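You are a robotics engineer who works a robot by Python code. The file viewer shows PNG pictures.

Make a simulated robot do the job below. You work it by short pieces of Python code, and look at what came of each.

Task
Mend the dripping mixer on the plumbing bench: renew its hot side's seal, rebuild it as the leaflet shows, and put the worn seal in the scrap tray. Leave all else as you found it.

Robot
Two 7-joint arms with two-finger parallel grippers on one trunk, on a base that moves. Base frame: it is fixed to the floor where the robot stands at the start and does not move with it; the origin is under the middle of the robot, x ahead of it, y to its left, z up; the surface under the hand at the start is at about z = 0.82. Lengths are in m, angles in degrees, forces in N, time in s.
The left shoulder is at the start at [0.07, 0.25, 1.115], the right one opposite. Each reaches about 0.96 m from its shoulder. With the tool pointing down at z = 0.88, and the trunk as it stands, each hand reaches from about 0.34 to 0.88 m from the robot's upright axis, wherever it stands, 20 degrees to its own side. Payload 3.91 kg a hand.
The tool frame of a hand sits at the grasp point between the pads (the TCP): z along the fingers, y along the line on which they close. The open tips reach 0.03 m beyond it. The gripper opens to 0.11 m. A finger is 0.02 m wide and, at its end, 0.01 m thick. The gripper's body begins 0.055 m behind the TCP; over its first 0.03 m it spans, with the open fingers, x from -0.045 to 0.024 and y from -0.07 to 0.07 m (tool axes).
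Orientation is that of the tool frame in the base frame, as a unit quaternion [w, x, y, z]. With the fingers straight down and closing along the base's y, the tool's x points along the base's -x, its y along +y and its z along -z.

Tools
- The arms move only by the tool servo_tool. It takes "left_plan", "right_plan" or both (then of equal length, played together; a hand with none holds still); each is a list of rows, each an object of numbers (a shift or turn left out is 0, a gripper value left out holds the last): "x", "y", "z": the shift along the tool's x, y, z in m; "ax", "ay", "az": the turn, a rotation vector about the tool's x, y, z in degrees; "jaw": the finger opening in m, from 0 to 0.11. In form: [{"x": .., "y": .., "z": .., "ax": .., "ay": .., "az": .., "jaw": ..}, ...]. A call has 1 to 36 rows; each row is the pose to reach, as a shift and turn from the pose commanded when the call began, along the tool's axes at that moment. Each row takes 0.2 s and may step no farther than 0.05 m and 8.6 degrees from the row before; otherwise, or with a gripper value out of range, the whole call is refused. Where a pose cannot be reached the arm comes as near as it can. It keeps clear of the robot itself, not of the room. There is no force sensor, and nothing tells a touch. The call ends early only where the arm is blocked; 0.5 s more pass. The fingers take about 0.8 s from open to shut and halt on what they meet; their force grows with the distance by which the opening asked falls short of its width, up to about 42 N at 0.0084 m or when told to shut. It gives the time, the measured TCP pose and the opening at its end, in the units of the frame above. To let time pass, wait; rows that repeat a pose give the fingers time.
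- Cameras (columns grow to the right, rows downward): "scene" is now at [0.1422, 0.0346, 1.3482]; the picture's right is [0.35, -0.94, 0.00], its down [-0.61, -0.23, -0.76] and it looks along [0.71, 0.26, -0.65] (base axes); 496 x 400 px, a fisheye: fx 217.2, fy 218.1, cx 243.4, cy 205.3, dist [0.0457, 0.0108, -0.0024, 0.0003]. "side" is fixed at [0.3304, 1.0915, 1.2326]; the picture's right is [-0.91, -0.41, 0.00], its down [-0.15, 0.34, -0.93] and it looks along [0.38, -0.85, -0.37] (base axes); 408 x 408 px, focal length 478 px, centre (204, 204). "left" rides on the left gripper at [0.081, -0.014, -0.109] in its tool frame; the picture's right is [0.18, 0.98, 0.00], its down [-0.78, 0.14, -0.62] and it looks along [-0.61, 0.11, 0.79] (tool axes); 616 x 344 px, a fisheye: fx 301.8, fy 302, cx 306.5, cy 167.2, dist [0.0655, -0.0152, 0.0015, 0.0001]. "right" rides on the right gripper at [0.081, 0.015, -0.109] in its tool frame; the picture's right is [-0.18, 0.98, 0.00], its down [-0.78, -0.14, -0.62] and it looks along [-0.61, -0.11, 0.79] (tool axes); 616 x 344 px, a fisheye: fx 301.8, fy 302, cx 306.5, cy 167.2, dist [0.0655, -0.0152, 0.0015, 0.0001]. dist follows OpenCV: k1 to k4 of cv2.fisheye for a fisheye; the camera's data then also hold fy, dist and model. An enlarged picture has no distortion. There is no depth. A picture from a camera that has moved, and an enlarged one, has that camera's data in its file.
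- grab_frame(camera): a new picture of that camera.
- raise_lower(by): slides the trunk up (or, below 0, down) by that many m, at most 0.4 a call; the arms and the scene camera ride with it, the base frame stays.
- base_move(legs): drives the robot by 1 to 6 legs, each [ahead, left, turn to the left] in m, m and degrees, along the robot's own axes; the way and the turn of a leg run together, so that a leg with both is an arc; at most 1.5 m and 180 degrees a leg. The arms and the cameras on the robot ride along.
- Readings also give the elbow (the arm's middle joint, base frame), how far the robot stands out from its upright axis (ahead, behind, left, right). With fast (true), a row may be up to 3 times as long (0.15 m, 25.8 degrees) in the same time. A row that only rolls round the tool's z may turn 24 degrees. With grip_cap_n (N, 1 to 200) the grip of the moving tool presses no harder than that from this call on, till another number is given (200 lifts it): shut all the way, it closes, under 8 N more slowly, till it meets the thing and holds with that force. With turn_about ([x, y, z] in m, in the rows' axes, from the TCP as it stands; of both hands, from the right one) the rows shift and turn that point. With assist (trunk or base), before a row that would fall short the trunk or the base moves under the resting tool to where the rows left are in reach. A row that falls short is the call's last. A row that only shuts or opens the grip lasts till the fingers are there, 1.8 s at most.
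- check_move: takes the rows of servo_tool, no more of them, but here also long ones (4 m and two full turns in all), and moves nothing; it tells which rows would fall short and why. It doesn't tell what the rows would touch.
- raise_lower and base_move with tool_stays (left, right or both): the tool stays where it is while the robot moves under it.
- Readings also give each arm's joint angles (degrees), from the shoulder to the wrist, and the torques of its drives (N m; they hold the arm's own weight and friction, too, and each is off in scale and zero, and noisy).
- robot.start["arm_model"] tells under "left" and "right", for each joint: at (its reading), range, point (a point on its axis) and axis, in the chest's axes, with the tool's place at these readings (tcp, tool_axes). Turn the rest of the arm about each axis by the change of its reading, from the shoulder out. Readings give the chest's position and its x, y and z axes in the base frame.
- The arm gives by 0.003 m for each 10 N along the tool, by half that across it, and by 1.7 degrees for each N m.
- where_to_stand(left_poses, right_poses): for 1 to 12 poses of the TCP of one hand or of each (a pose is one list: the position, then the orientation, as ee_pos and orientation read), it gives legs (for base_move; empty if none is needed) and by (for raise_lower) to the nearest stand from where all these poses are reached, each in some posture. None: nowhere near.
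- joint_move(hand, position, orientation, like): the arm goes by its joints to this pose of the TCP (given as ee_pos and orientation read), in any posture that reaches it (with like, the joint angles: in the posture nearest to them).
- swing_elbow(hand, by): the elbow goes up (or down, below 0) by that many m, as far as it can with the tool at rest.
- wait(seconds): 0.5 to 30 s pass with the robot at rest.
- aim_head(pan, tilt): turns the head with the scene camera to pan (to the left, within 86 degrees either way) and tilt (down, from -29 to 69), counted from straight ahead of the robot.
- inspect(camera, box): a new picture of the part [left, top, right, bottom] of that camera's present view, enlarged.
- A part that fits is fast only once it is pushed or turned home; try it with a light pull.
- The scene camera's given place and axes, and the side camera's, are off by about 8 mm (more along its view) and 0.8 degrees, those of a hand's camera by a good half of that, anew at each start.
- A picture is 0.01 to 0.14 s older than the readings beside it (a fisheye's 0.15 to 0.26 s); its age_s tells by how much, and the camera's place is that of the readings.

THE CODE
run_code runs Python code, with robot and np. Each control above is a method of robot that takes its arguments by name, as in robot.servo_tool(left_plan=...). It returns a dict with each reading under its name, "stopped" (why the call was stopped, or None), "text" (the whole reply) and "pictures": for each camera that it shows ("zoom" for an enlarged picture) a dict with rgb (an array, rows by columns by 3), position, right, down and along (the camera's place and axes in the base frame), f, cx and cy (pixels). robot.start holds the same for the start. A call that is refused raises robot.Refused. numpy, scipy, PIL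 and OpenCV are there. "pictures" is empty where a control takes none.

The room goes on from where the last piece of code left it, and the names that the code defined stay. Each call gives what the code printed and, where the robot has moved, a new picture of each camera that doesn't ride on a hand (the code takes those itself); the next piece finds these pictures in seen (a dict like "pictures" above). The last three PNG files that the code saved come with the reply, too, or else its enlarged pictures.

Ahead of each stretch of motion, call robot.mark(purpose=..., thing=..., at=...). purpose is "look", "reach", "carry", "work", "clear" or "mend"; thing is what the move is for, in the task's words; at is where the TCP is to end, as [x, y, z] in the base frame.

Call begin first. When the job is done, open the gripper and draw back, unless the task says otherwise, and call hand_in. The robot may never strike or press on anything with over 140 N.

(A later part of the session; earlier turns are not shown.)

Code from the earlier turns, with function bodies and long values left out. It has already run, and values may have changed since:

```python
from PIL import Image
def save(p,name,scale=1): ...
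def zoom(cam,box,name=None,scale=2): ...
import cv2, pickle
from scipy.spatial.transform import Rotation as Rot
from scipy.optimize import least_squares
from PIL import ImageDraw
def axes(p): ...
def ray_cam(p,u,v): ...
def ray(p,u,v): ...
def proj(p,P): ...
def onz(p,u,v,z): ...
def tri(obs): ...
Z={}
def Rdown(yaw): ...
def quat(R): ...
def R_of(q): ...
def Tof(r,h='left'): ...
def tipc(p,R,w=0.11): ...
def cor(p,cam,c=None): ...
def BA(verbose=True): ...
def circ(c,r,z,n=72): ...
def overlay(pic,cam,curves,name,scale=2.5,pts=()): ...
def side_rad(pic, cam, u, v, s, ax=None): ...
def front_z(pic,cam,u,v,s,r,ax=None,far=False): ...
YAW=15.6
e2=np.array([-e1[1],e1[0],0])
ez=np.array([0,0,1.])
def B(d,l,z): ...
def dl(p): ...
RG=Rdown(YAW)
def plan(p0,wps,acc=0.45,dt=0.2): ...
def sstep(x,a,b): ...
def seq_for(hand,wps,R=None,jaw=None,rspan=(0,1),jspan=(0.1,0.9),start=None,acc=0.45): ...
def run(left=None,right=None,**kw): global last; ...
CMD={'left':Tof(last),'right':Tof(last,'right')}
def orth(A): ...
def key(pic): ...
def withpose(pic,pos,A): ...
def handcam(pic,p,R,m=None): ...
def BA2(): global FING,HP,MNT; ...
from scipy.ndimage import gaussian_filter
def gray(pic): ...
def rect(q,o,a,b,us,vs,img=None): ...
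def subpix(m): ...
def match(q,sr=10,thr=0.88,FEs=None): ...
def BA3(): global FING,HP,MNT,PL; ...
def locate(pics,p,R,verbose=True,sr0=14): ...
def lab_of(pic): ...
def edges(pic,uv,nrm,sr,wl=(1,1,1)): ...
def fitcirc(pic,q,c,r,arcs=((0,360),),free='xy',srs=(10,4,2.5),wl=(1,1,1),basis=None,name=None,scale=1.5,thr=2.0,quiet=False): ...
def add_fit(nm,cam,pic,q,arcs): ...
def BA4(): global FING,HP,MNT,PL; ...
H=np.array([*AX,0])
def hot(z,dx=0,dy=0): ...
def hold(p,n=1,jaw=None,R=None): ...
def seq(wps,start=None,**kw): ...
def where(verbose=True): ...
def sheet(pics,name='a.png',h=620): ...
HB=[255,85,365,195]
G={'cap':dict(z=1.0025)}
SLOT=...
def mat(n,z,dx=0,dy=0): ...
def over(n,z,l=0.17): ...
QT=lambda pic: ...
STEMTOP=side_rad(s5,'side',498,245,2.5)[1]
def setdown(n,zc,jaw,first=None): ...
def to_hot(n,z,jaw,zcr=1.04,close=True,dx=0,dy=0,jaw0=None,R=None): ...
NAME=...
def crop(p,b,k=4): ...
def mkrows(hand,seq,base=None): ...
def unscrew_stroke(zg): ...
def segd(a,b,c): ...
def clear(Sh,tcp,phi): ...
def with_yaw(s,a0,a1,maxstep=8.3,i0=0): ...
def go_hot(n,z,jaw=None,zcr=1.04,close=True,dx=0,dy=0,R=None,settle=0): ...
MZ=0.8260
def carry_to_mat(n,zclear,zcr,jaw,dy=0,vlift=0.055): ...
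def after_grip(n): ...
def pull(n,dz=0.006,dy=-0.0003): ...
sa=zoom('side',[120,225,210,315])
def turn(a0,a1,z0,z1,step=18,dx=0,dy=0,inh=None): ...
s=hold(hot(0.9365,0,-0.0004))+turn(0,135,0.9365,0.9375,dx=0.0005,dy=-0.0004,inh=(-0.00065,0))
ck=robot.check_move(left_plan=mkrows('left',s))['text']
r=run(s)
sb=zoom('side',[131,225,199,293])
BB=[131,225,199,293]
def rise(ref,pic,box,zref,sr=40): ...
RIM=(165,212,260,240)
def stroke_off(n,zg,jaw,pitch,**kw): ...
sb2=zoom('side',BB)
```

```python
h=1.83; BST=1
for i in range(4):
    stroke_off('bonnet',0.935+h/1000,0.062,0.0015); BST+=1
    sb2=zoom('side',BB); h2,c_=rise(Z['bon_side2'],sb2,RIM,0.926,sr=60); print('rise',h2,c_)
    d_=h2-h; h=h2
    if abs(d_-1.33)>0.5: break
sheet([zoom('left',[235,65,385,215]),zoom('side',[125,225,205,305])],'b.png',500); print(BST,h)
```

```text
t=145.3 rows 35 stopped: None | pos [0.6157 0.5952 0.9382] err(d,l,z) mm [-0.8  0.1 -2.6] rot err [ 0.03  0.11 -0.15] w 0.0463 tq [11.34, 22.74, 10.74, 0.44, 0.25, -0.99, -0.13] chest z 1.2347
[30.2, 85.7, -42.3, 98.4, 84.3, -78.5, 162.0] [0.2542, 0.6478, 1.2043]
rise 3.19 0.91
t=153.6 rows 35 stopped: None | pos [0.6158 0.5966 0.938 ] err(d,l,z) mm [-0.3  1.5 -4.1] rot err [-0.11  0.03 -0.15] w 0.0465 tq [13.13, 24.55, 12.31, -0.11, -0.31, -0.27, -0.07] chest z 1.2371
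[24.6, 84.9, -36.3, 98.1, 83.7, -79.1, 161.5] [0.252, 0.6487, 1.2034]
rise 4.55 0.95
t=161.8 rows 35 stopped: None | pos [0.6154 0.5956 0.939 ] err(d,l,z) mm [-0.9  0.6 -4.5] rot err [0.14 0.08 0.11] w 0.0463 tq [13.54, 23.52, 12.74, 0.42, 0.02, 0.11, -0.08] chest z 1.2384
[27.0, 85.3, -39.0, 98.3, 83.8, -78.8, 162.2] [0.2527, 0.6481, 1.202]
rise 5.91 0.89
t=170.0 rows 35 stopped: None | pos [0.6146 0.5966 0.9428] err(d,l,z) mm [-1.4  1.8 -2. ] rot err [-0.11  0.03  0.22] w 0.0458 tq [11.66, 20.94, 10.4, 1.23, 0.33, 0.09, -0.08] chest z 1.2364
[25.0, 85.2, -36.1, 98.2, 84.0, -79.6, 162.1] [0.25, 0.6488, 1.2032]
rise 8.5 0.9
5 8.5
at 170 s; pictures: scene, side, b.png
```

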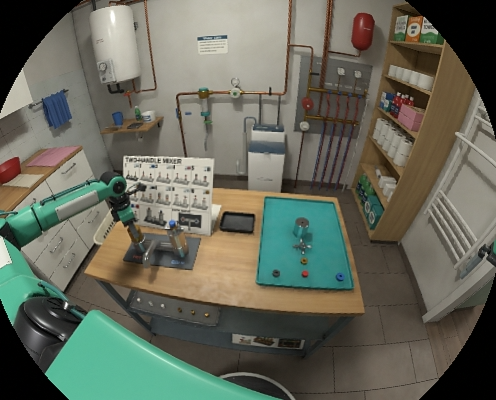

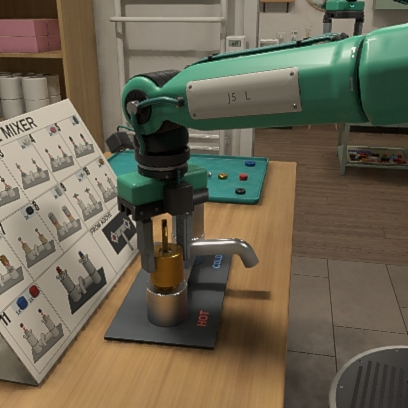

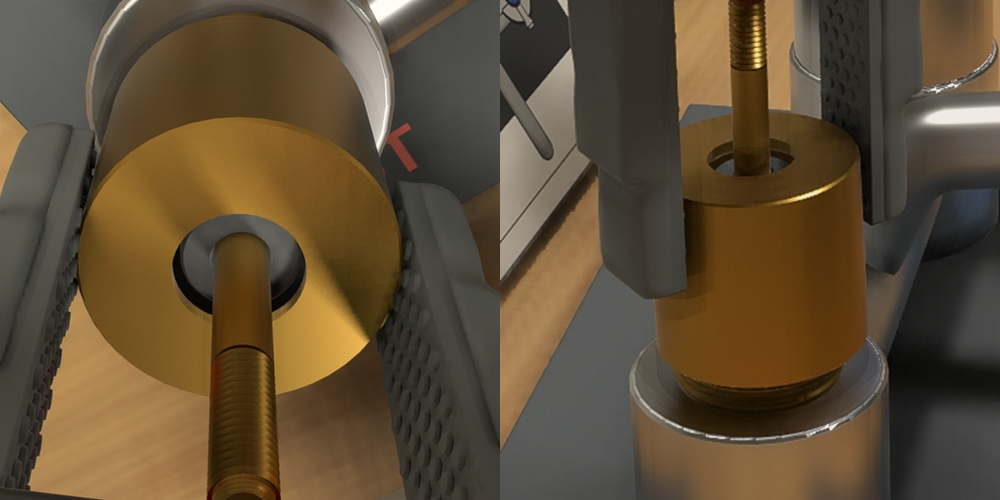

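```python
def fitcyl(pic,q,c,ax,circs,free=(0,1,2,3,4),srs=(10,5,2.5),wl=(1,1,1),name=None,scale=1.3,thr=1.5,up=-1):
    """rigid set of coaxial circles (offset along axis, radius, arcs) ; params x,y,z,tilt x,tilt y (axis = (tx,ty,1))"""
    x=np.array([*c,*ax],float); idx=list(free)
    th=[np.radians(np.concatenate([np.arange(a,b,2.0) for a,b in cc[2]])) for cc in circs]
    Lc=np.concatenate([np.stack([cc[1]*np.cos(t),cc[1]*np.sin(t),np.full(len(t),cc[0])],1) for cc,t in zip(circs,th)])
    Tn=np.concatenate([np.stack([-np.sin(t),np.cos(t),0*t],1) for t in th])
    def pts(y,Lc=Lc): return y[:3]+Rot.from_rotvec([-y[4],y[3],0]).apply(Lc)
    for sr in srs:
        uv=proj(q,pts(x)); tg=proj(q,pts(x,Lc+Tn*1e-5))-uv; tg/=np.linalg.norm(tg,axis=1)[:,None]; n=np.stack([tg[:,1],-tg[:,0]],1)
        e,g,ok=edges(pic,uv,n,sr,wl); ok&=(g>thr)&(uv.min(1)>2)&(uv.max(1)<pic['rgb'].shape[0]-2)
        def res(v):
            y=x.copy(); y[idx]=v; return ((proj(q,pts(y))-e)*n).sum(1)[ok]
        s=least_squares(res,x[idx],x_scale=1e-4,loss='cauchy',f_scale=max(0.4,sr/8)); x[idx]=s.x
    print('  cyl mm',(x[:3]*1e3).round(2),'tilt deg',np.degrees(x[3:]).round(2),'n',int(ok.sum()),'/',len(ok),'med',round(float(np.median(np.abs(res(s.x)))),2))
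    if name:
        im=Image.fromarray(pic['rgb']); im=im.resize((int(im.width*scale),int(im.height*scale)),Image.LANCZOS); dr=ImageDraw.Draw(im)
        for a in proj(q,pts(x))[::3]*scale: dr.ellipse([a[0]-1,a[1]-1,a[0]+1,a[1]+1],fill=(0,255,0))
        im.save('/tmp/'+name)
    return x
zb=zoom('left',[235,65,385,215])
BON=[(0.0005,.0234,((100,165),(195,260),(-60,60))),(0.044,.0234,((-60,60),)),(0,.0101,((-100,100),))]
x0=fitcyl(G['bonnet']['pic0'],QT(G['bonnet']['pic0']),[-.0007,0,0.0087],[0,0],BON,name='f0.png')
x1=fitcyl(zb,QT(zb),[0.0012,0,0.0087],[-0.04,0],BON,name='f1.png')
sheet(['/tmp/f0.png','/tmp/f1.png'],'a.png',700)
```

```text
cyl mm [-1.67  0.21  9.31] tilt deg [ 0.76 -0.31] n 281 / 286 med 0.57
  cyl mm [ 0.35 -0.08 10.44] tilt deg [-1.57  0.54] n 265 / 286 med 0.3
at 170 s; pictures: f0.png, f1.png, a.png
```

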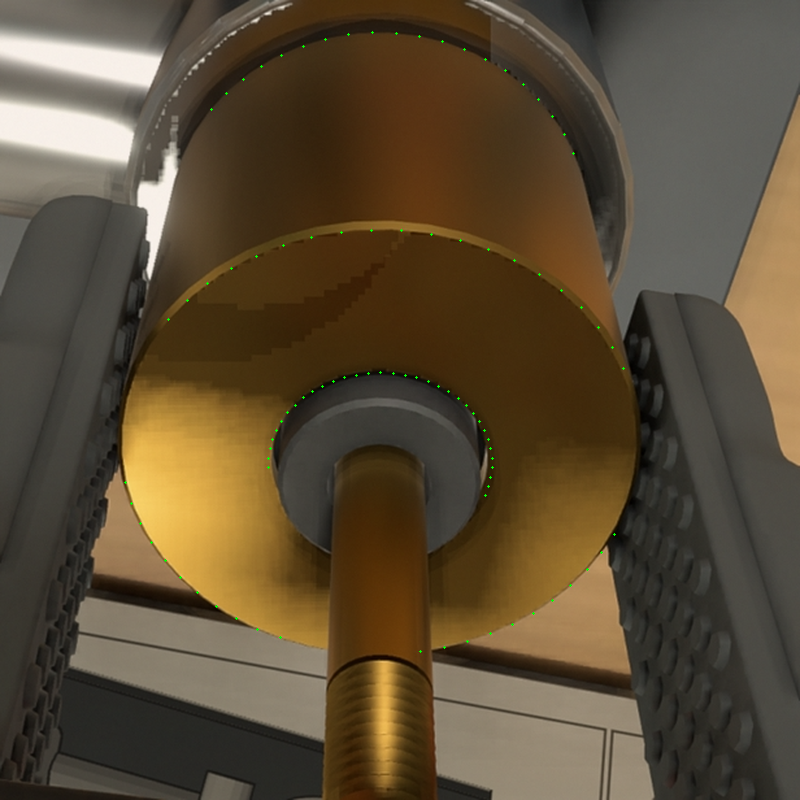

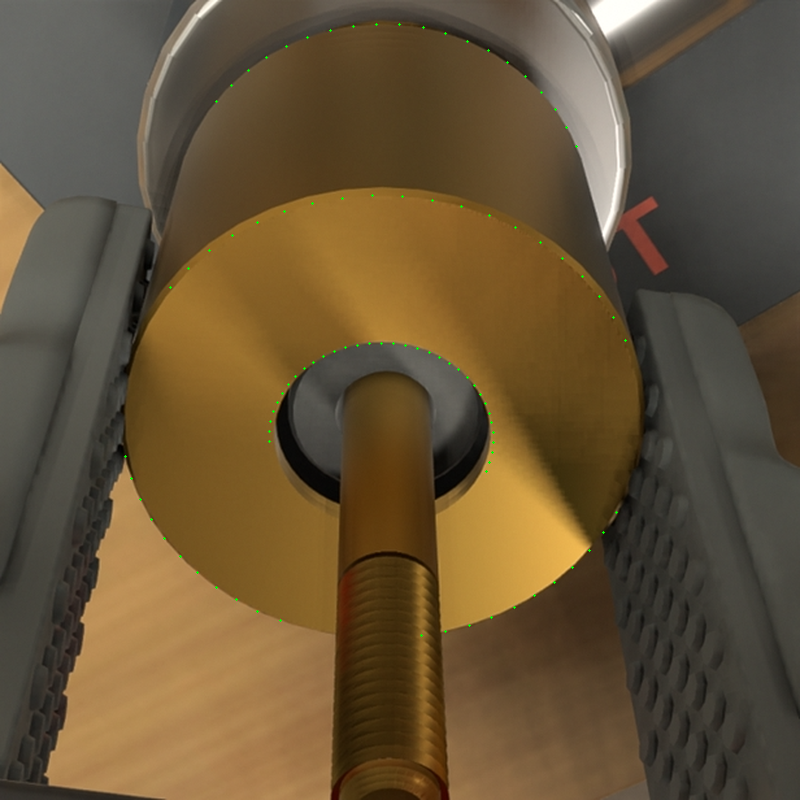

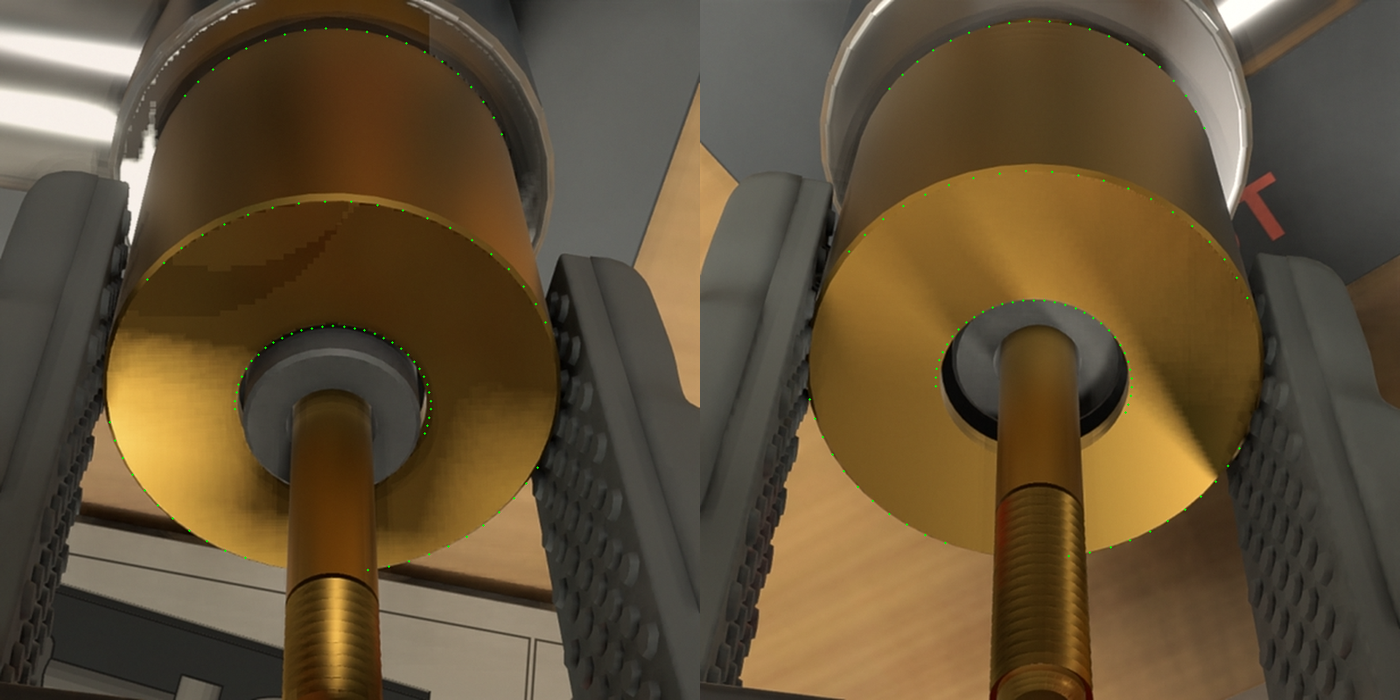

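```python
G['bonnet']['below']=0.0541
n='bonnet'; zc=MZ+G[n]['below']
robot.mark(purpose='carry',thing=NAME[n],at=list(B(*SLOT[n],zc)))
r=run(seq([(hot(0.987,0,-0.0004),0.035,0)]))
sa=zoom('side',[125,215,215,305]); za=zoom('left',G[n]['box']); sheet([za,sa],'b.png',560)
```

```text
t=172.3 rows 7 stopped: None | pos [0.6159 0.5942 0.9852] err(d,l,z) mm [-0.8 -0.5 -1.8] rot err [0.03 0.11 0.22] w 0.0458 tq [11.95, 20.08, 10.64, 0.71, 0.2, -0.08, -0.06] chest z 1.2364
at 172 s; pictures: scene, side, b.png
```

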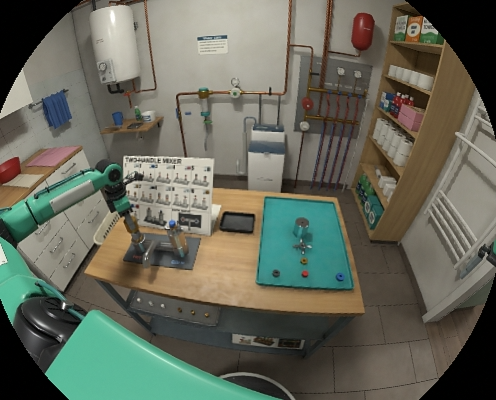

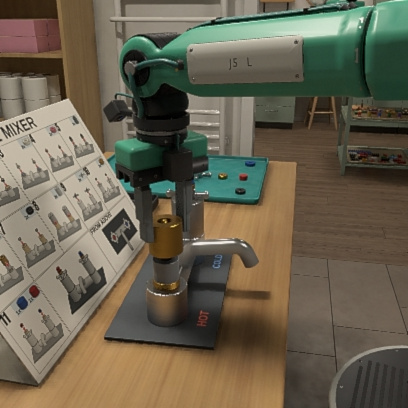

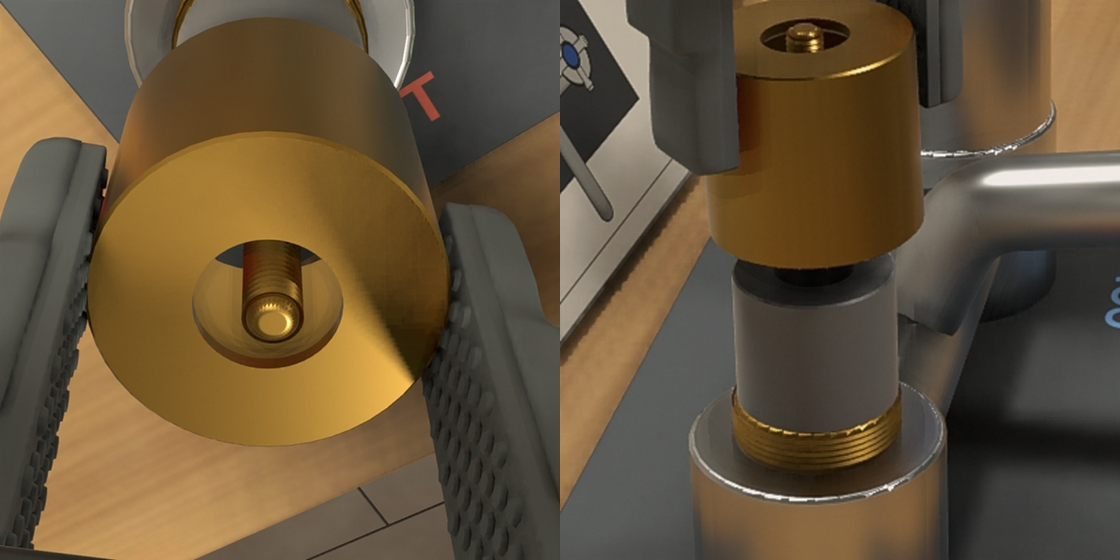

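```python
zc=MZ+G[n]['below']+0.0005
s=seq([(hot(1.068,0,-0.0004),0.11,0.018),(over(n,1.068),0.24,0.08),(mat(n,zc+0.075),0.24,0.045),(mat(n,zc+0.012),0.1,0),(mat(n,zc),0.016,0)])
s=with_yaw(s[:18],135,0)+[(p,RG,j) for p,R,j in s[18:]]
ck=robot.check_move(left_plan=mkrows('left',s))['text']; print(len(s),ck); assert 'every row' in ck,ck
r=run(s); print('  elbow',r['left_elbow'],r['left_joint angles'])
G[n]['pic1']=zoom('left',G[n]['box']); G[n]['matcmd']=CMD['left'][0].copy()
robot.mark(purpose='clear',thing=NAME[n],at=list(B(*SLOT[n],zc+0.04)))
run(hold(CMD['left'][0],1,0.066),grip_cap_n=25); G[n]['pic2']=zoom('left',G[n]['box']); G[n]['jaw']=0.066
sb=zoom('side',[131,235,199,303]); Z['cart_side']=sb
sheet([G[n]['pic1'],G[n]['pic2']],'a.png',450); save(sb,'b.png',2.5)
```

```text
23 every row is in reach
t=177.8 rows 23 stopped: None | pos [0.7482 0.0901 0.8807] err(d,l,z) mm [-0.1  0.6  0.1] rot err [0.21 0.14 0.27] w 0.0458 tq [25.91, 1.41, 9.74, 4.08, 0.33, 0.02, -0.12] chest z 1.2374
  elbow [0.5471, 0.4041, 1.0713] [62.9, 25.4, -76.2, 89.6, 65.5, -91.2, 76.8]
t=178.4 rows 1 stopped: None | pos [0.7479 0.0898 0.8811] err(d,l,z) mm [-0.5  0.4  0.5] rot err [0.33 0.16 0.27] w 0.0659 tq [24.73, 1.05, 8.66, 3.05, 0.3, 0.01, -0.16] chest z 1.2374
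at 178 s; pictures: scene, side, a.png, b.png
```

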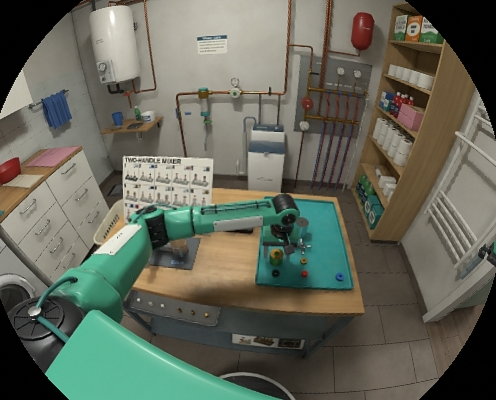

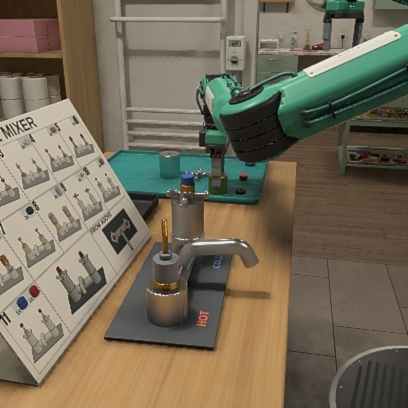

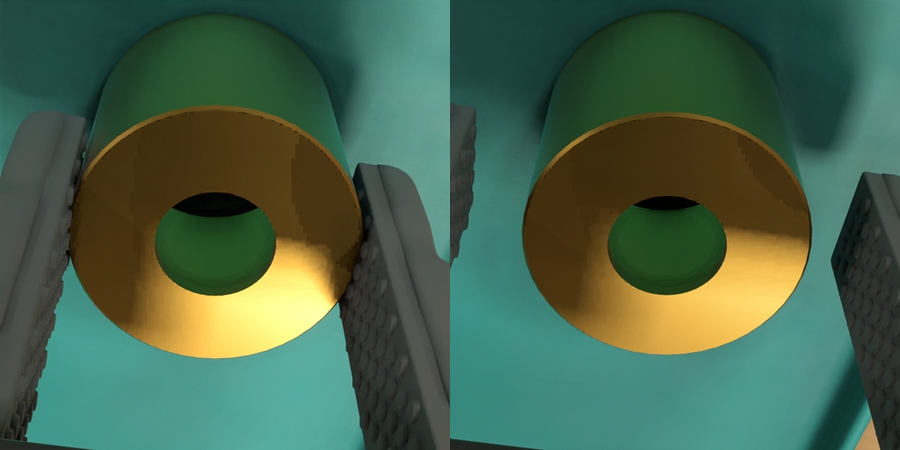

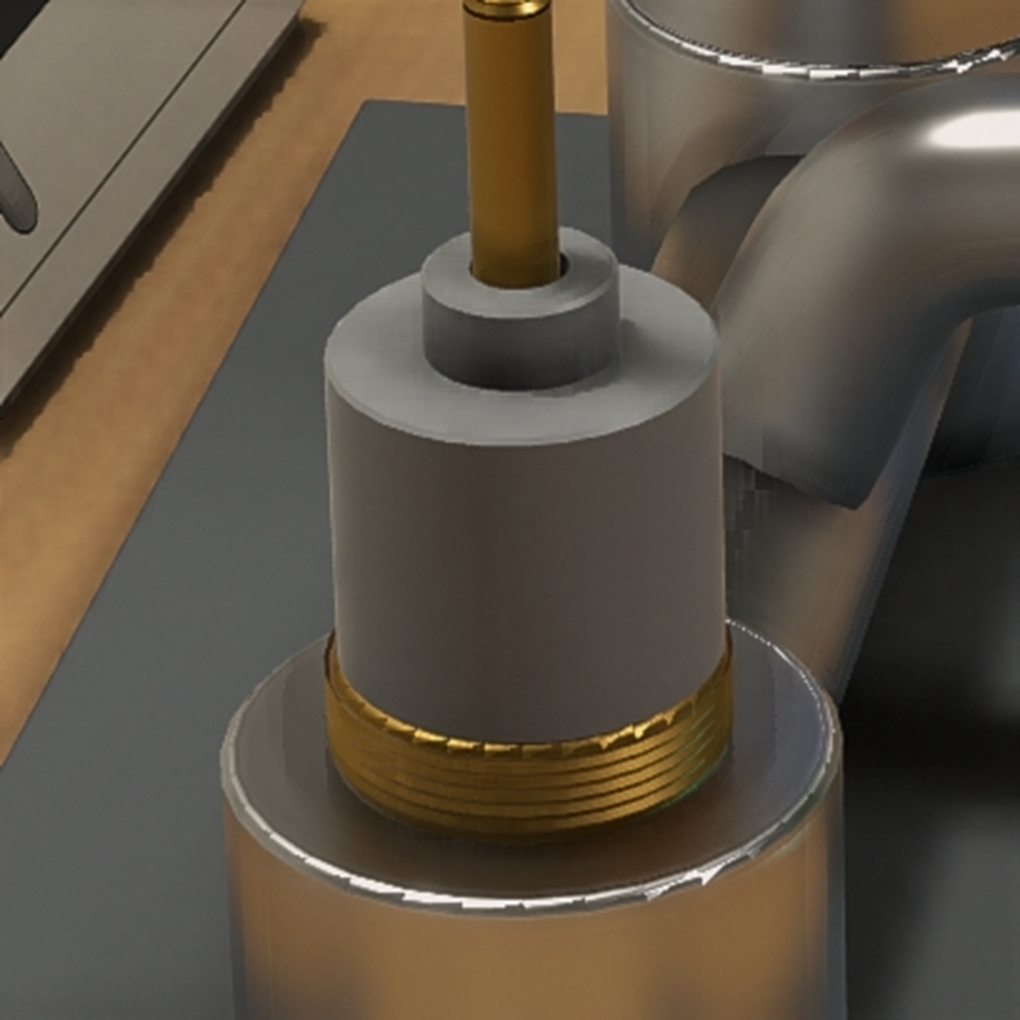

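```python
a=Z['cart_side']
print('cart r',side_rad(a,'side',325,380,2.5),side_rad(a,'side',720,360,2.5),'top',front_z(a,'side',522,441,2.5,.0177),'bot',front_z(a,'side',530,744,2.5,.018),'boss',side_rad(a,'side',421,280,2.5),side_rad(a,'side',619,275,2.5),front_z(a,'side',520,316,2.5,.0088))
print('collar r',side_rad(a,'side',325,690,2.5),side_rad(a,'side',735,680,2.5),'top',front_z(a,'side',530,748,2.5,.0185),'bot',front_z(a,'side',535,843,2.5,.019))
G['cart']=dict(z=0.9335,box=[245,75,375,205])
go_hot('cart',0.9335,jaw=0.056,dy=-0.0005)
after_grip('cart'); print(pull('cart',0.005,dy=-0.0005))
sa=zoom('side',[120,225,210,315]); sheet([G['cart']['pic0'],sa],'b.png',560)
```

```text
cart r (-0.0177, 0.9188) (0.0182, 0.9191) top 0.9211 bot 0.8901 boss (-0.0087, 0.9284) (0.0093, 0.928) 0.9289
collar r (-0.0191, 0.8864) (0.0189, 0.8853) top 0.89 bot 0.8803
t=184.8 rows 23 stopped: None | pos [0.616  0.5948 0.9332] err(d,l,z) mm [-0.6  0.2 -0.3] rot err [0.1  0.13 0.38] w 0.035 tq [11.63, 13.55, 9.52, 0.96, 0.41, -0.05, -0.08] chest z 1.2381
  elbow [0.2606, 0.6513, 1.2177] [51.5, 86.1, -66.1, 97.8, 85.5, -75.9, 27.6]
  loc n [44] plate 22 med 0.06 vs reading mm [0.49 0.75 0.29] [-0.11  0.04 -0.11] sd [0.05 0.07 0.13]
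  hand (d,l) from axis mm [0.1  0.26] z 0.9335 true-cmd [-0.11  0.76 -0.01] tilt(d,l,z) [0.03 0.17 0.27]
t=185.4 rows 2 stopped: None | pos [0.6166 0.5953 0.9377] err(d,l,z) mm [ 0.1  0.5 -0.8] rot err [0.11 0.02 0.38] w 0.035 tq [11.23, 13.5, 9.15, 0.79, 0.76, -0.4, -0.14] chest z 1.2381
-0.0008000000000000229
at 185 s; pictures: scene, side, b.png
```

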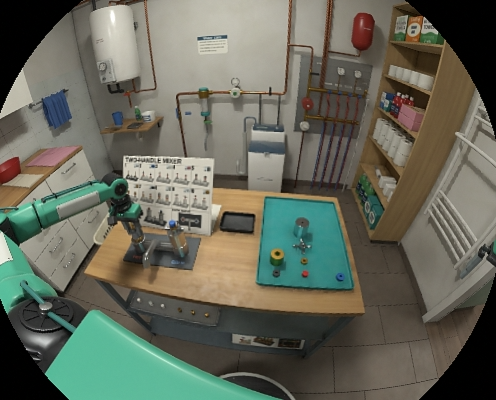

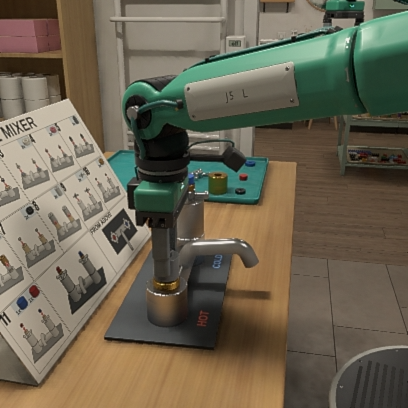

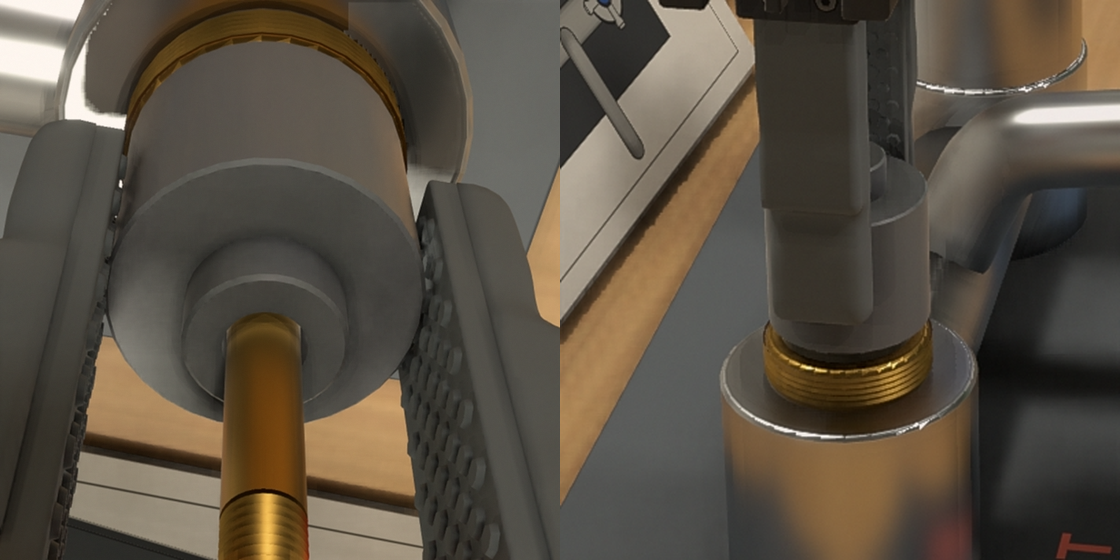

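```python
n='cart'; G[n]['below']=0.9335-0.8901
robot.mark(purpose='carry',thing=NAME[n],at=list(B(*SLOT[n],MZ+G[n]['below'])))
r=run(seq([(hot(0.982,0,-0.0006),0.04,0)]))
sb=zoom('side',[131,235,199,303]); Z['discs_side']=sb; save(sb,'b.png',2.5)
```

```text
t=187.0 rows 6 stopped: None | pos [0.616  0.5963 0.9827] err(d,l,z) mm [-0.2  1.7  0.7] rot err [0.   0.   0.27] w 0.035 tq [11.01, 12.94, 9.76, 1.34, 0.83, -0.29, -0.08] chest z 1.2381
at 187 s; pictures: scene, side, b.png
```

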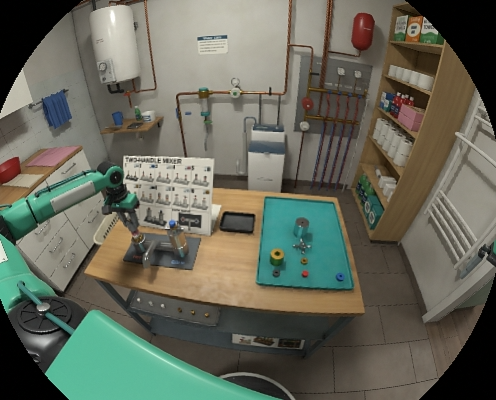

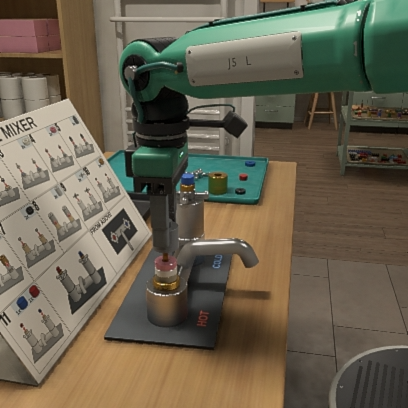

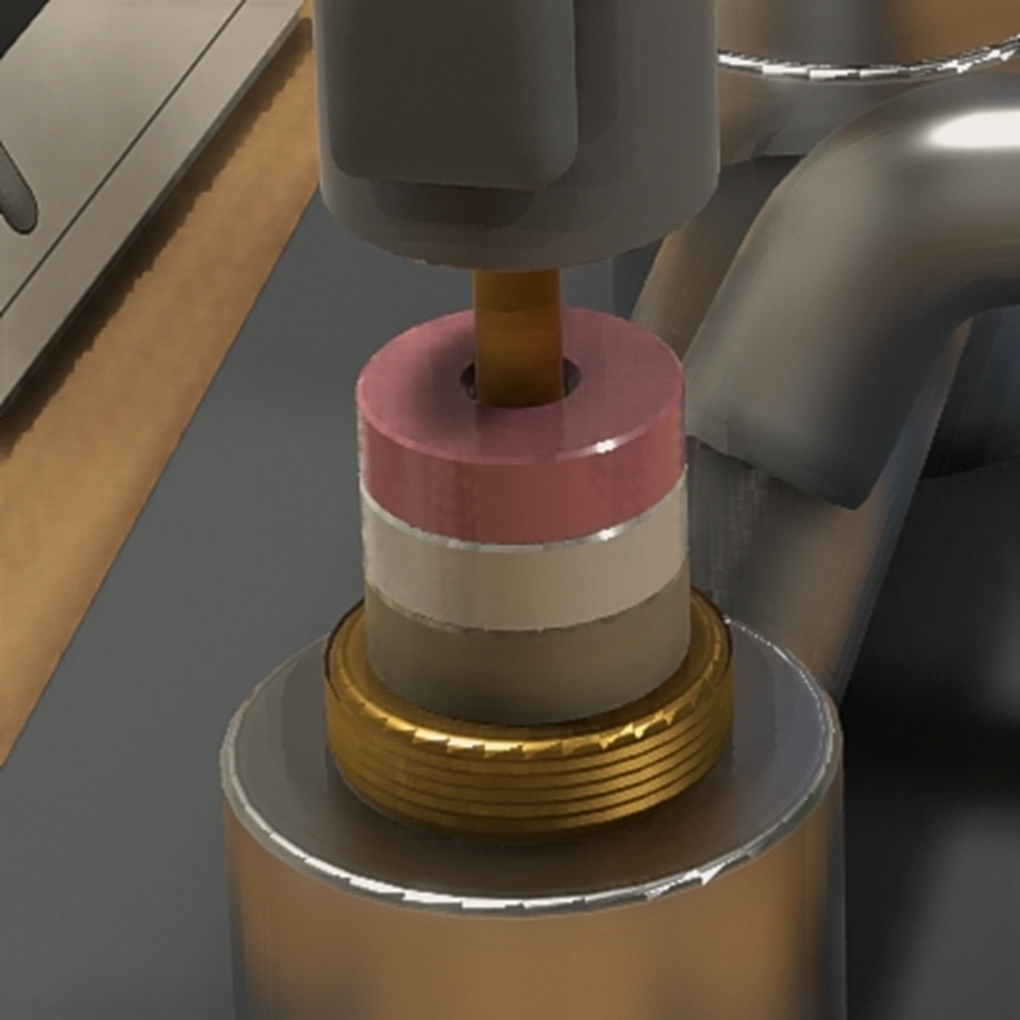

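```python
a=Z['discs_side']
print('r',side_rad(a,'side',358,400,2.5),side_rad(a,'side',686,390,2.5),'pink top',front_z(a,'side',522,458,2.5,.0146),side_rad(a,'side',520,377,2.5),'pink bot',front_z(a,'side',524,544,2.5,.015),'white bot',front_z(a,'side',527,631,2.5,.015),'seal bot',front_z(a,'side',530,724,2.5,.015))
carry_to_mat('cart',1.03,1.057,0.056,dy=-0.0006,vlift=0.07)
sheet([G['cart']['pic1'],G['cart']['pic2']],'a.png',400)
```

```text
r (-0.0148, 0.9165) (0.0151, 0.916) pink top 0.9177 (-0.0, 0.9179) pink bot 0.9091 white bot 0.9001 seal bot 0.8904
t=192.4 rows 23 stopped: None | pos [0.8005 0.1031 0.8686] err(d,l,z) mm [-1.3 -1.  -0.6] rot err [0.1  0.13 0.14] w 0.035 tq [26.12, 1.54, 9.1, 3.43, 0.33, 0.07, -0.14] chest z 1.2368
  elbow [0.5591, 0.3876, 1.0747] [63.7, 22.7, -75.0, 78.2, 65.5, -88.9, 68.3]
t=193.0 rows 1 stopped: None | pos [0.801  0.1036 0.8682] err(d,l,z) mm [-0.6 -0.6 -1. ] rot err [0.07 0.36 0.27] w 0.0559 tq [26.51, 0.9, 8.74, 3.2, 0.32, -0.07, -0.16] chest z 1.2368
at 193 s; pictures: scene, side, a.png
```

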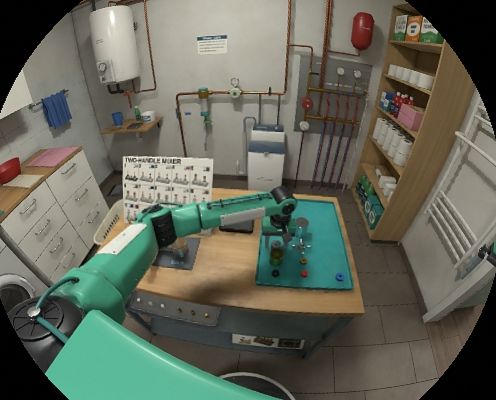

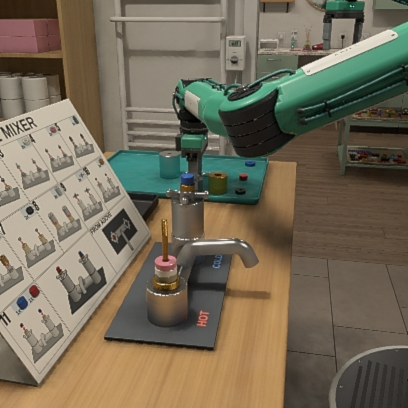

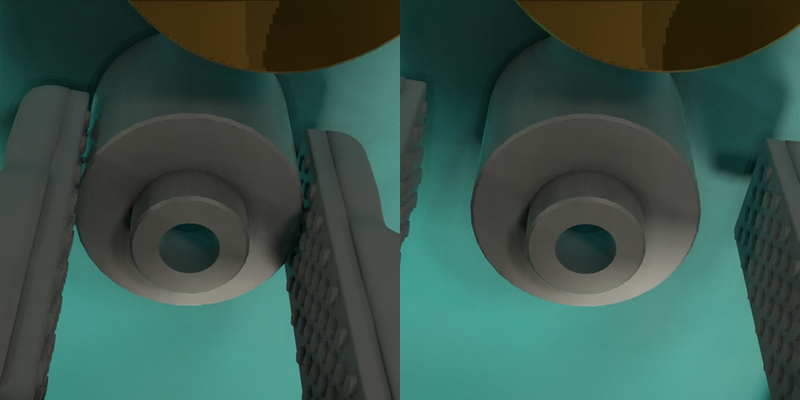

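```python
G['pink']=dict(z=0.9412)
go_hot('pink',0.9412,jaw=0.048,dy=-0.0006)
after_grip('pink')
sa=zoom('side',[125,225,205,305]); sheet([G['pink']['pic0'],sa],'b.png',500)
```

```text
t=199.6 rows 23 stopped: None | pos [0.6166 0.5951 0.9416] err(d,l,z) mm [0.1 0.4 0.4] rot err [ 0.    0.   -0.09] w 0.0289 tq [10.08, 13.85, 9.28, 1.3, 0.57, -0.05, -0.07] chest z 1.2394
  elbow [0.2595, 0.6474, 1.2193] [51.4, 86.3, -65.2, 98.2, 85.6, -76.8, 27.4]
  loc n [47] plate 22 med 0.06 vs reading mm [ 0.18  0.58 -0.36] [0.03 0.26 0.1 ] sd [0.05 0.07 0.11]
  hand (d,l) from axis mm [0.41 0.3 ] z 0.9412 true-cmd [0.16 0.98 0.04] tilt(d,l,z) [0.1  0.25 0.02]
at 200 s; pictures: scene, side, b.png
```

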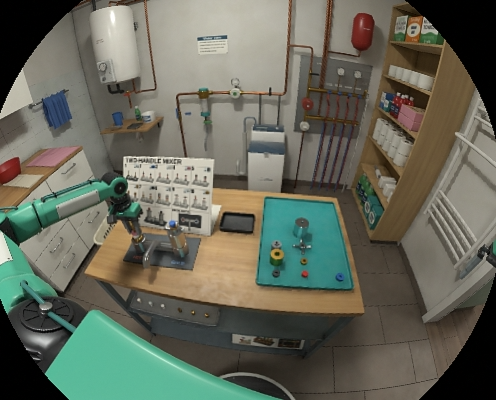

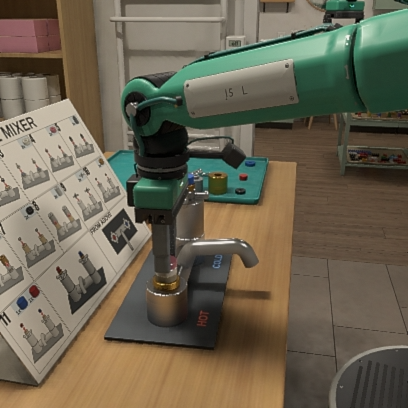

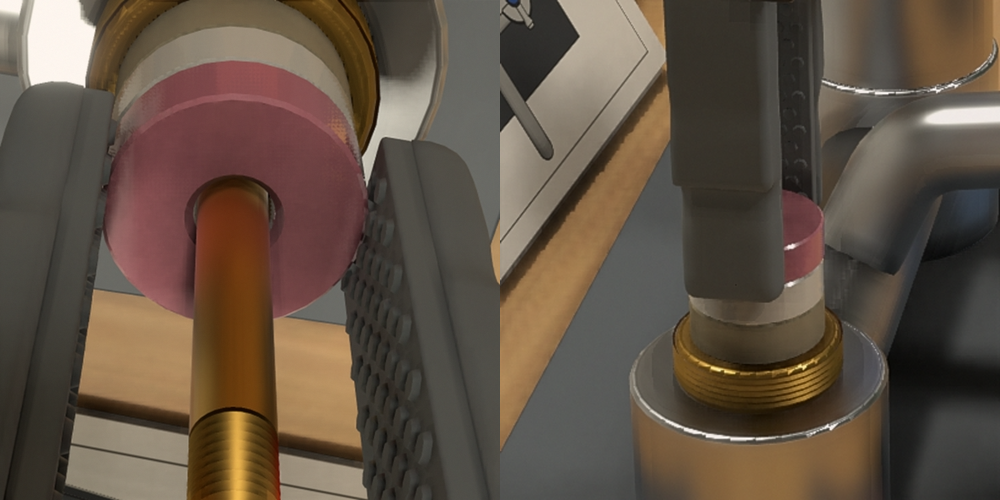

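```python
G['pink']['below']=0.9412-0.9091
carry_to_mat('pink',1.018,1.044,0.048,dy=-0.0008,vlift=0.05)
sheet([G['pink']['pic1'],G['pink']['pic2'],zoom('side',[131,235,199,303])],'a.png',420)
```

```text
t=206.0 rows 28 stopped: None | pos [0.8534 0.1193 0.8568] err(d,l,z) mm [-1.   0.4 -1.1] rot err [ 0.02 -0.11 -0.09] w 0.0289 tq [27.57, 1.16, 8.17, 3.65, 0.3, 0.1, -0.14] chest z 1.2386
  elbow [0.5712, 0.3599, 1.0811] [65.3, 18.8, -74.5, 64.7, 65.9, -85.9, 59.1]
t=206.6 rows 1 stopped: None | pos [0.8536 0.1173 0.8549] err(d,l,z) mm [-1.3 -1.6 -3. ] rot err [ 0.    0.   -0.09] w 0.0475 tq [27.57, 0.99, 7.76, 3.69, 0.26, 0.02, -0.09] chest z 1.2386
at 207 s; pictures: scene, side, a.png
```

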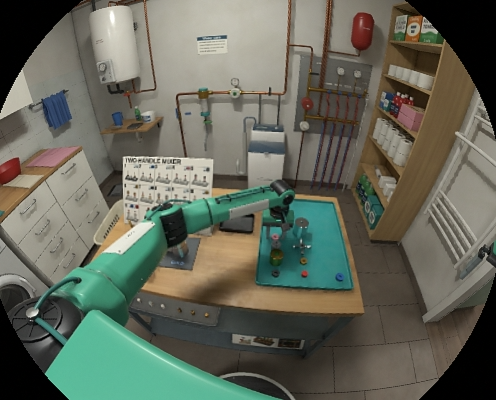

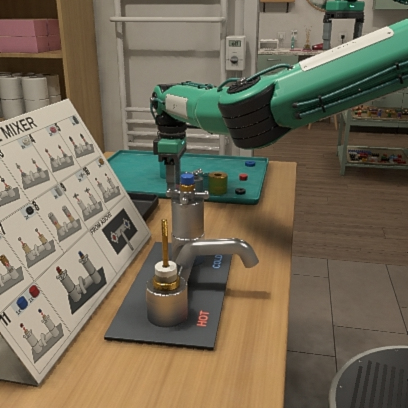

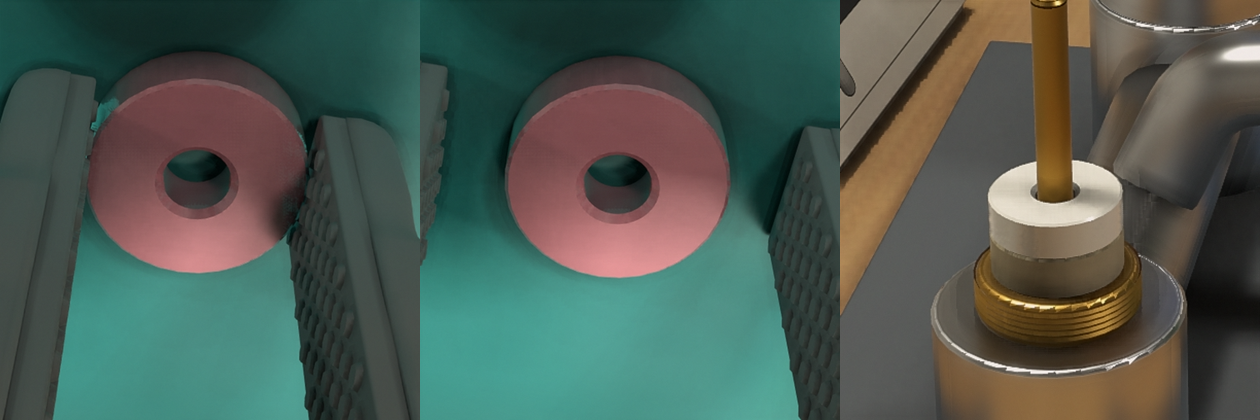

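```python
G['white']=dict(z=0.9322)
go_hot('white',0.9322,jaw=0.048,dy=-0.0008)
after_grip('white')
sa=zoom('side',[125,225,205,305]); sp=zoom('side',[128,185,196,253]); pw,Rw=G['white']['pose']
rail=[pw+Rw.apply([x_,y_,-0.055]) for x_ in(-.024,0,.024) for y_ in(0.064,)]+[pw+Rw.apply([.024,-.064,-.055]),H+ez*STEMTOP]
overlay(sp,'side',[],'c.png',2,pts=rail); sheet([G['white']['pic0'],sa],'b.png',500)
```

```text
t=213.1 rows 24 stopped: None | pos [0.6164 0.5952 0.9316] err(d,l,z) mm [-0.1  0.7 -0.6] rot err [0.   0.   0.03] w 0.0286 tq [11.36, 12.39, 9.36, 0.95, 0.62, 0.16, -0.03] chest z 1.2365
  elbow [0.2584, 0.6486, 1.2162] [51.6, 86.1, -66.5, 97.9, 85.4, -75.7, 27.5]
  loc n [43] plate 22 med 0.06 vs reading mm [-0.23 -0.41 -0.35] [-0.01  0.07  0.04] sd [0.05 0.07 0.14]
  hand (d,l) from axis mm [-0.42 -0.38] z 0.9312 true-cmd [-0.52  0.29 -0.95] tilt(d,l,z) [0.01 0.07 0.07]
at 213 s; pictures: scene, side, c.png, b.png
```

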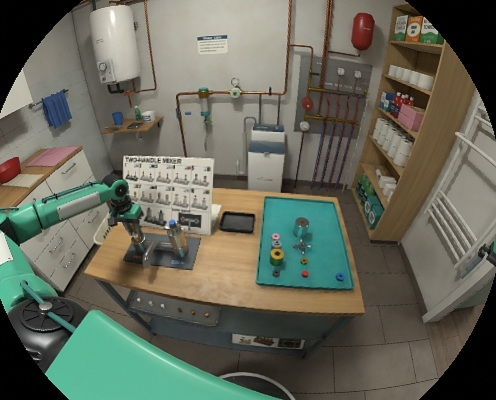

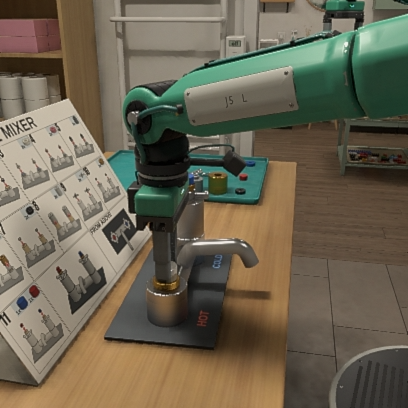

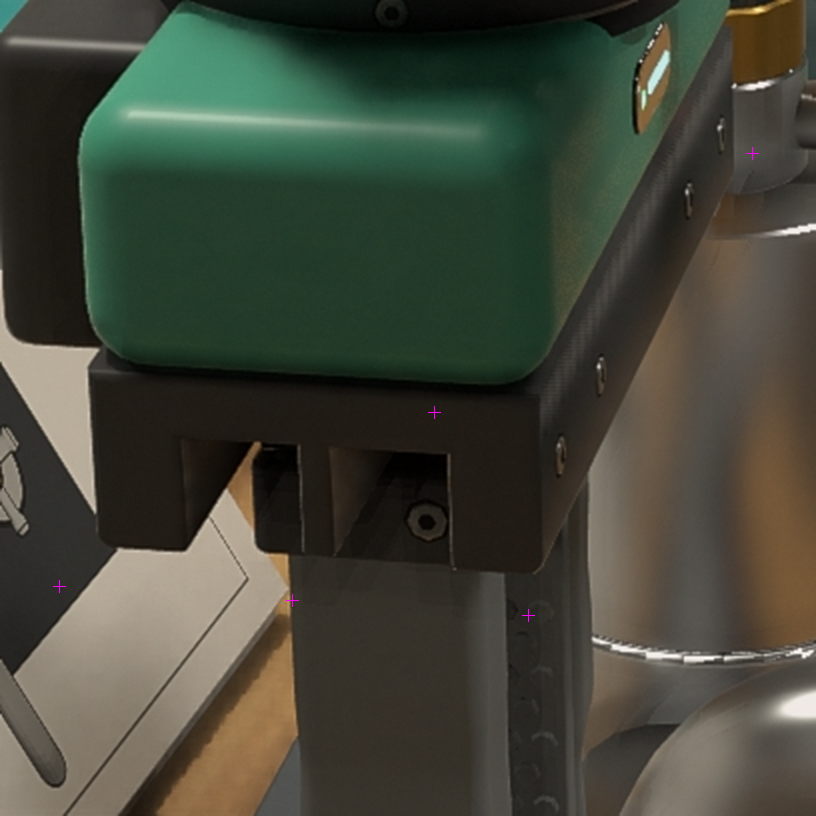

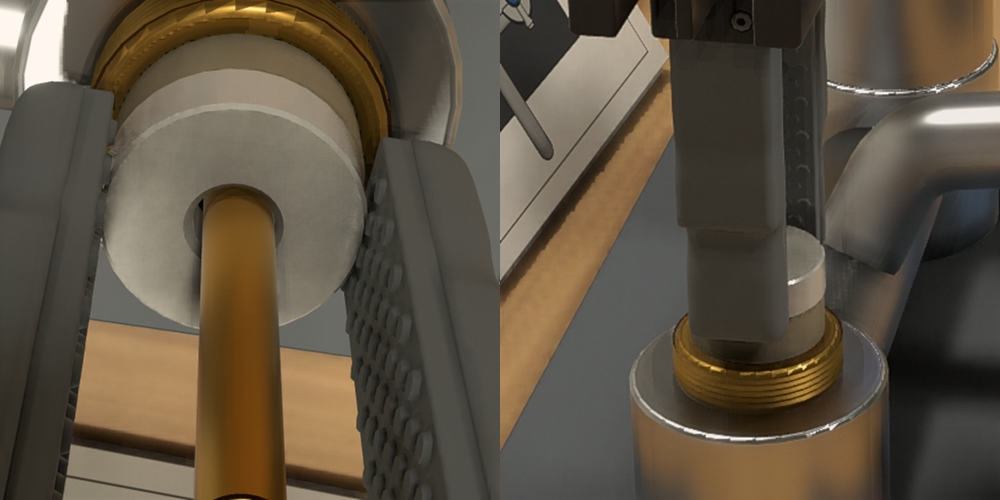

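```python
qs=cor(sp,'side')
f=lambda v: np.concatenate([proj(qs,pw+Rw.apply([v[0],v[1],v[2]]))[0]*2-[543,572],proj(qs,pw+Rw.apply([v[0],-v[1],v[2]]))[0]*2-[732,176],proj(qs,pw+Rw.apply([-v[0],v[1],v[2]]))[0]*2-[98,546]])
s_=least_squares(f,[.023,.053,-.055],x_scale=1e-3); print(s_.x,s_.fun.round(1))
G['white']['below']=0.9312-0.9001+0.0005
carry_to_mat('white',1.018,1.044,0.048,dy=-0.0004,vlift=0.05)
Z['old_side']=zoom('side',[131,235,199,303])
sheet([G['white']['pic1'],G['white']['pic2'],Z['old_side']],'a.png',420)
```

```text
[ 0.0231  0.0546 -0.0553] [-3.6 -0.3 -0.6  2.9 -4.  -1.9]
t=220.1 rows 29 stopped: None | pos [0.9033 0.1307 0.8572] err(d,l,z) mm [ 0.2 -2.  -0.2] rot err [ 0.    0.   -0.09] w 0.0286 tq [30.43, 0.65, 6.71, 3.22, 0.29, 0.05, -0.13] chest z 1.2383
  elbow [0.5822, 0.3232, 1.0944] [67.8, 13.5, -73.4, 49.8, 66.5, -84.2, 50.0]
t=220.6 rows 1 stopped: None | pos [0.9034 0.1308 0.857 ] err(d,l,z) mm [ 0.3 -2.  -0.4] rot err [ 0.    0.   -0.09] w 0.0473 tq [30.09, 0.18, 6.42, 3.45, 0.23, 0.01, -0.12] chest z 1.2383
at 221 s; pictures: scene, side, a.png
```

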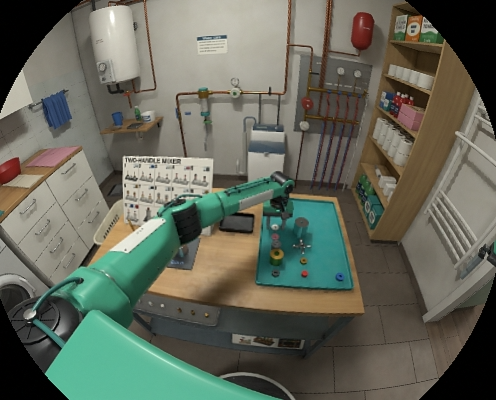

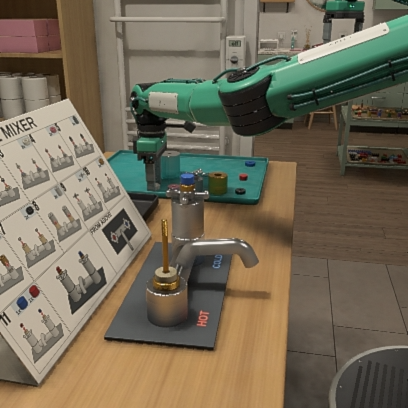

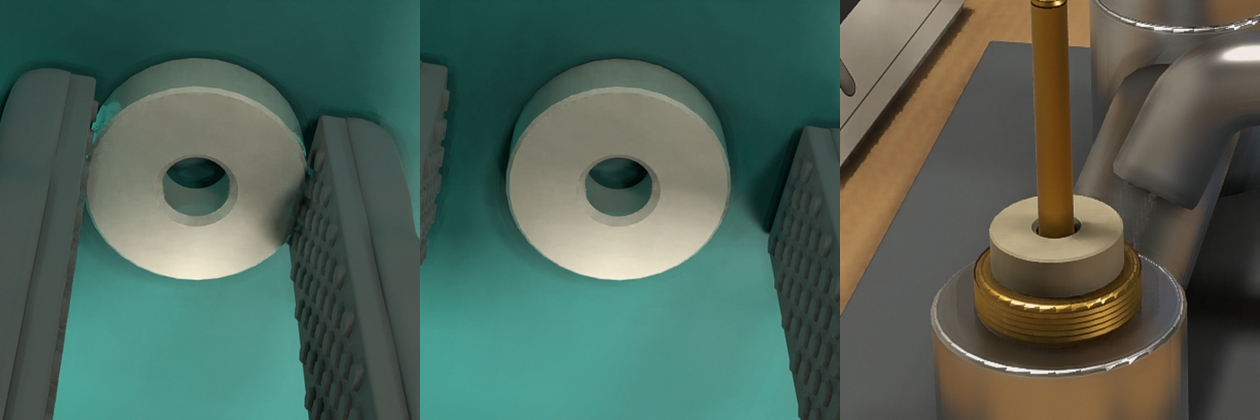

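```python
G['old']=dict(z=0.9262)
go_hot('old',0.9262,jaw=0.048,dy=-0.0005,close=False,settle=1)
pw,Rw=where()
sa=zoom('side',[125,235,205,315]); sheet([zoom('left',HB),sa],'b.png',500)
```

```text
t=226.1 rows 24 stopped: None | pos [0.6165 0.5941 0.9261] err(d,l,z) mm [-0.3 -0.6 -0.1] rot err [-0.02  0.11 -0.09] w 0.0473 tq [11.47, 14.24, 9.67, 0.9, 0.12, -0.14, -0.1] chest z 1.2388
  elbow [0.2602, 0.6498, 1.2125] [49.9, 85.6, -65.4, 97.4, 85.0, -75.1, 27.4]
  loc n [41] plate 22 med 0.06 vs reading mm [ 0.12  1.44 -0.02] [0.03 0.09 0.12] sd [0.04 0.06 0.12]
  hand (d,l) from axis mm [0.22 0.22] z 0.9261 true-cmd [ 0.02  0.75 -0.12] tilt(d,l,z) [0.07 0.2  0.04]
at 226 s; pictures: scene, side, b.png
```

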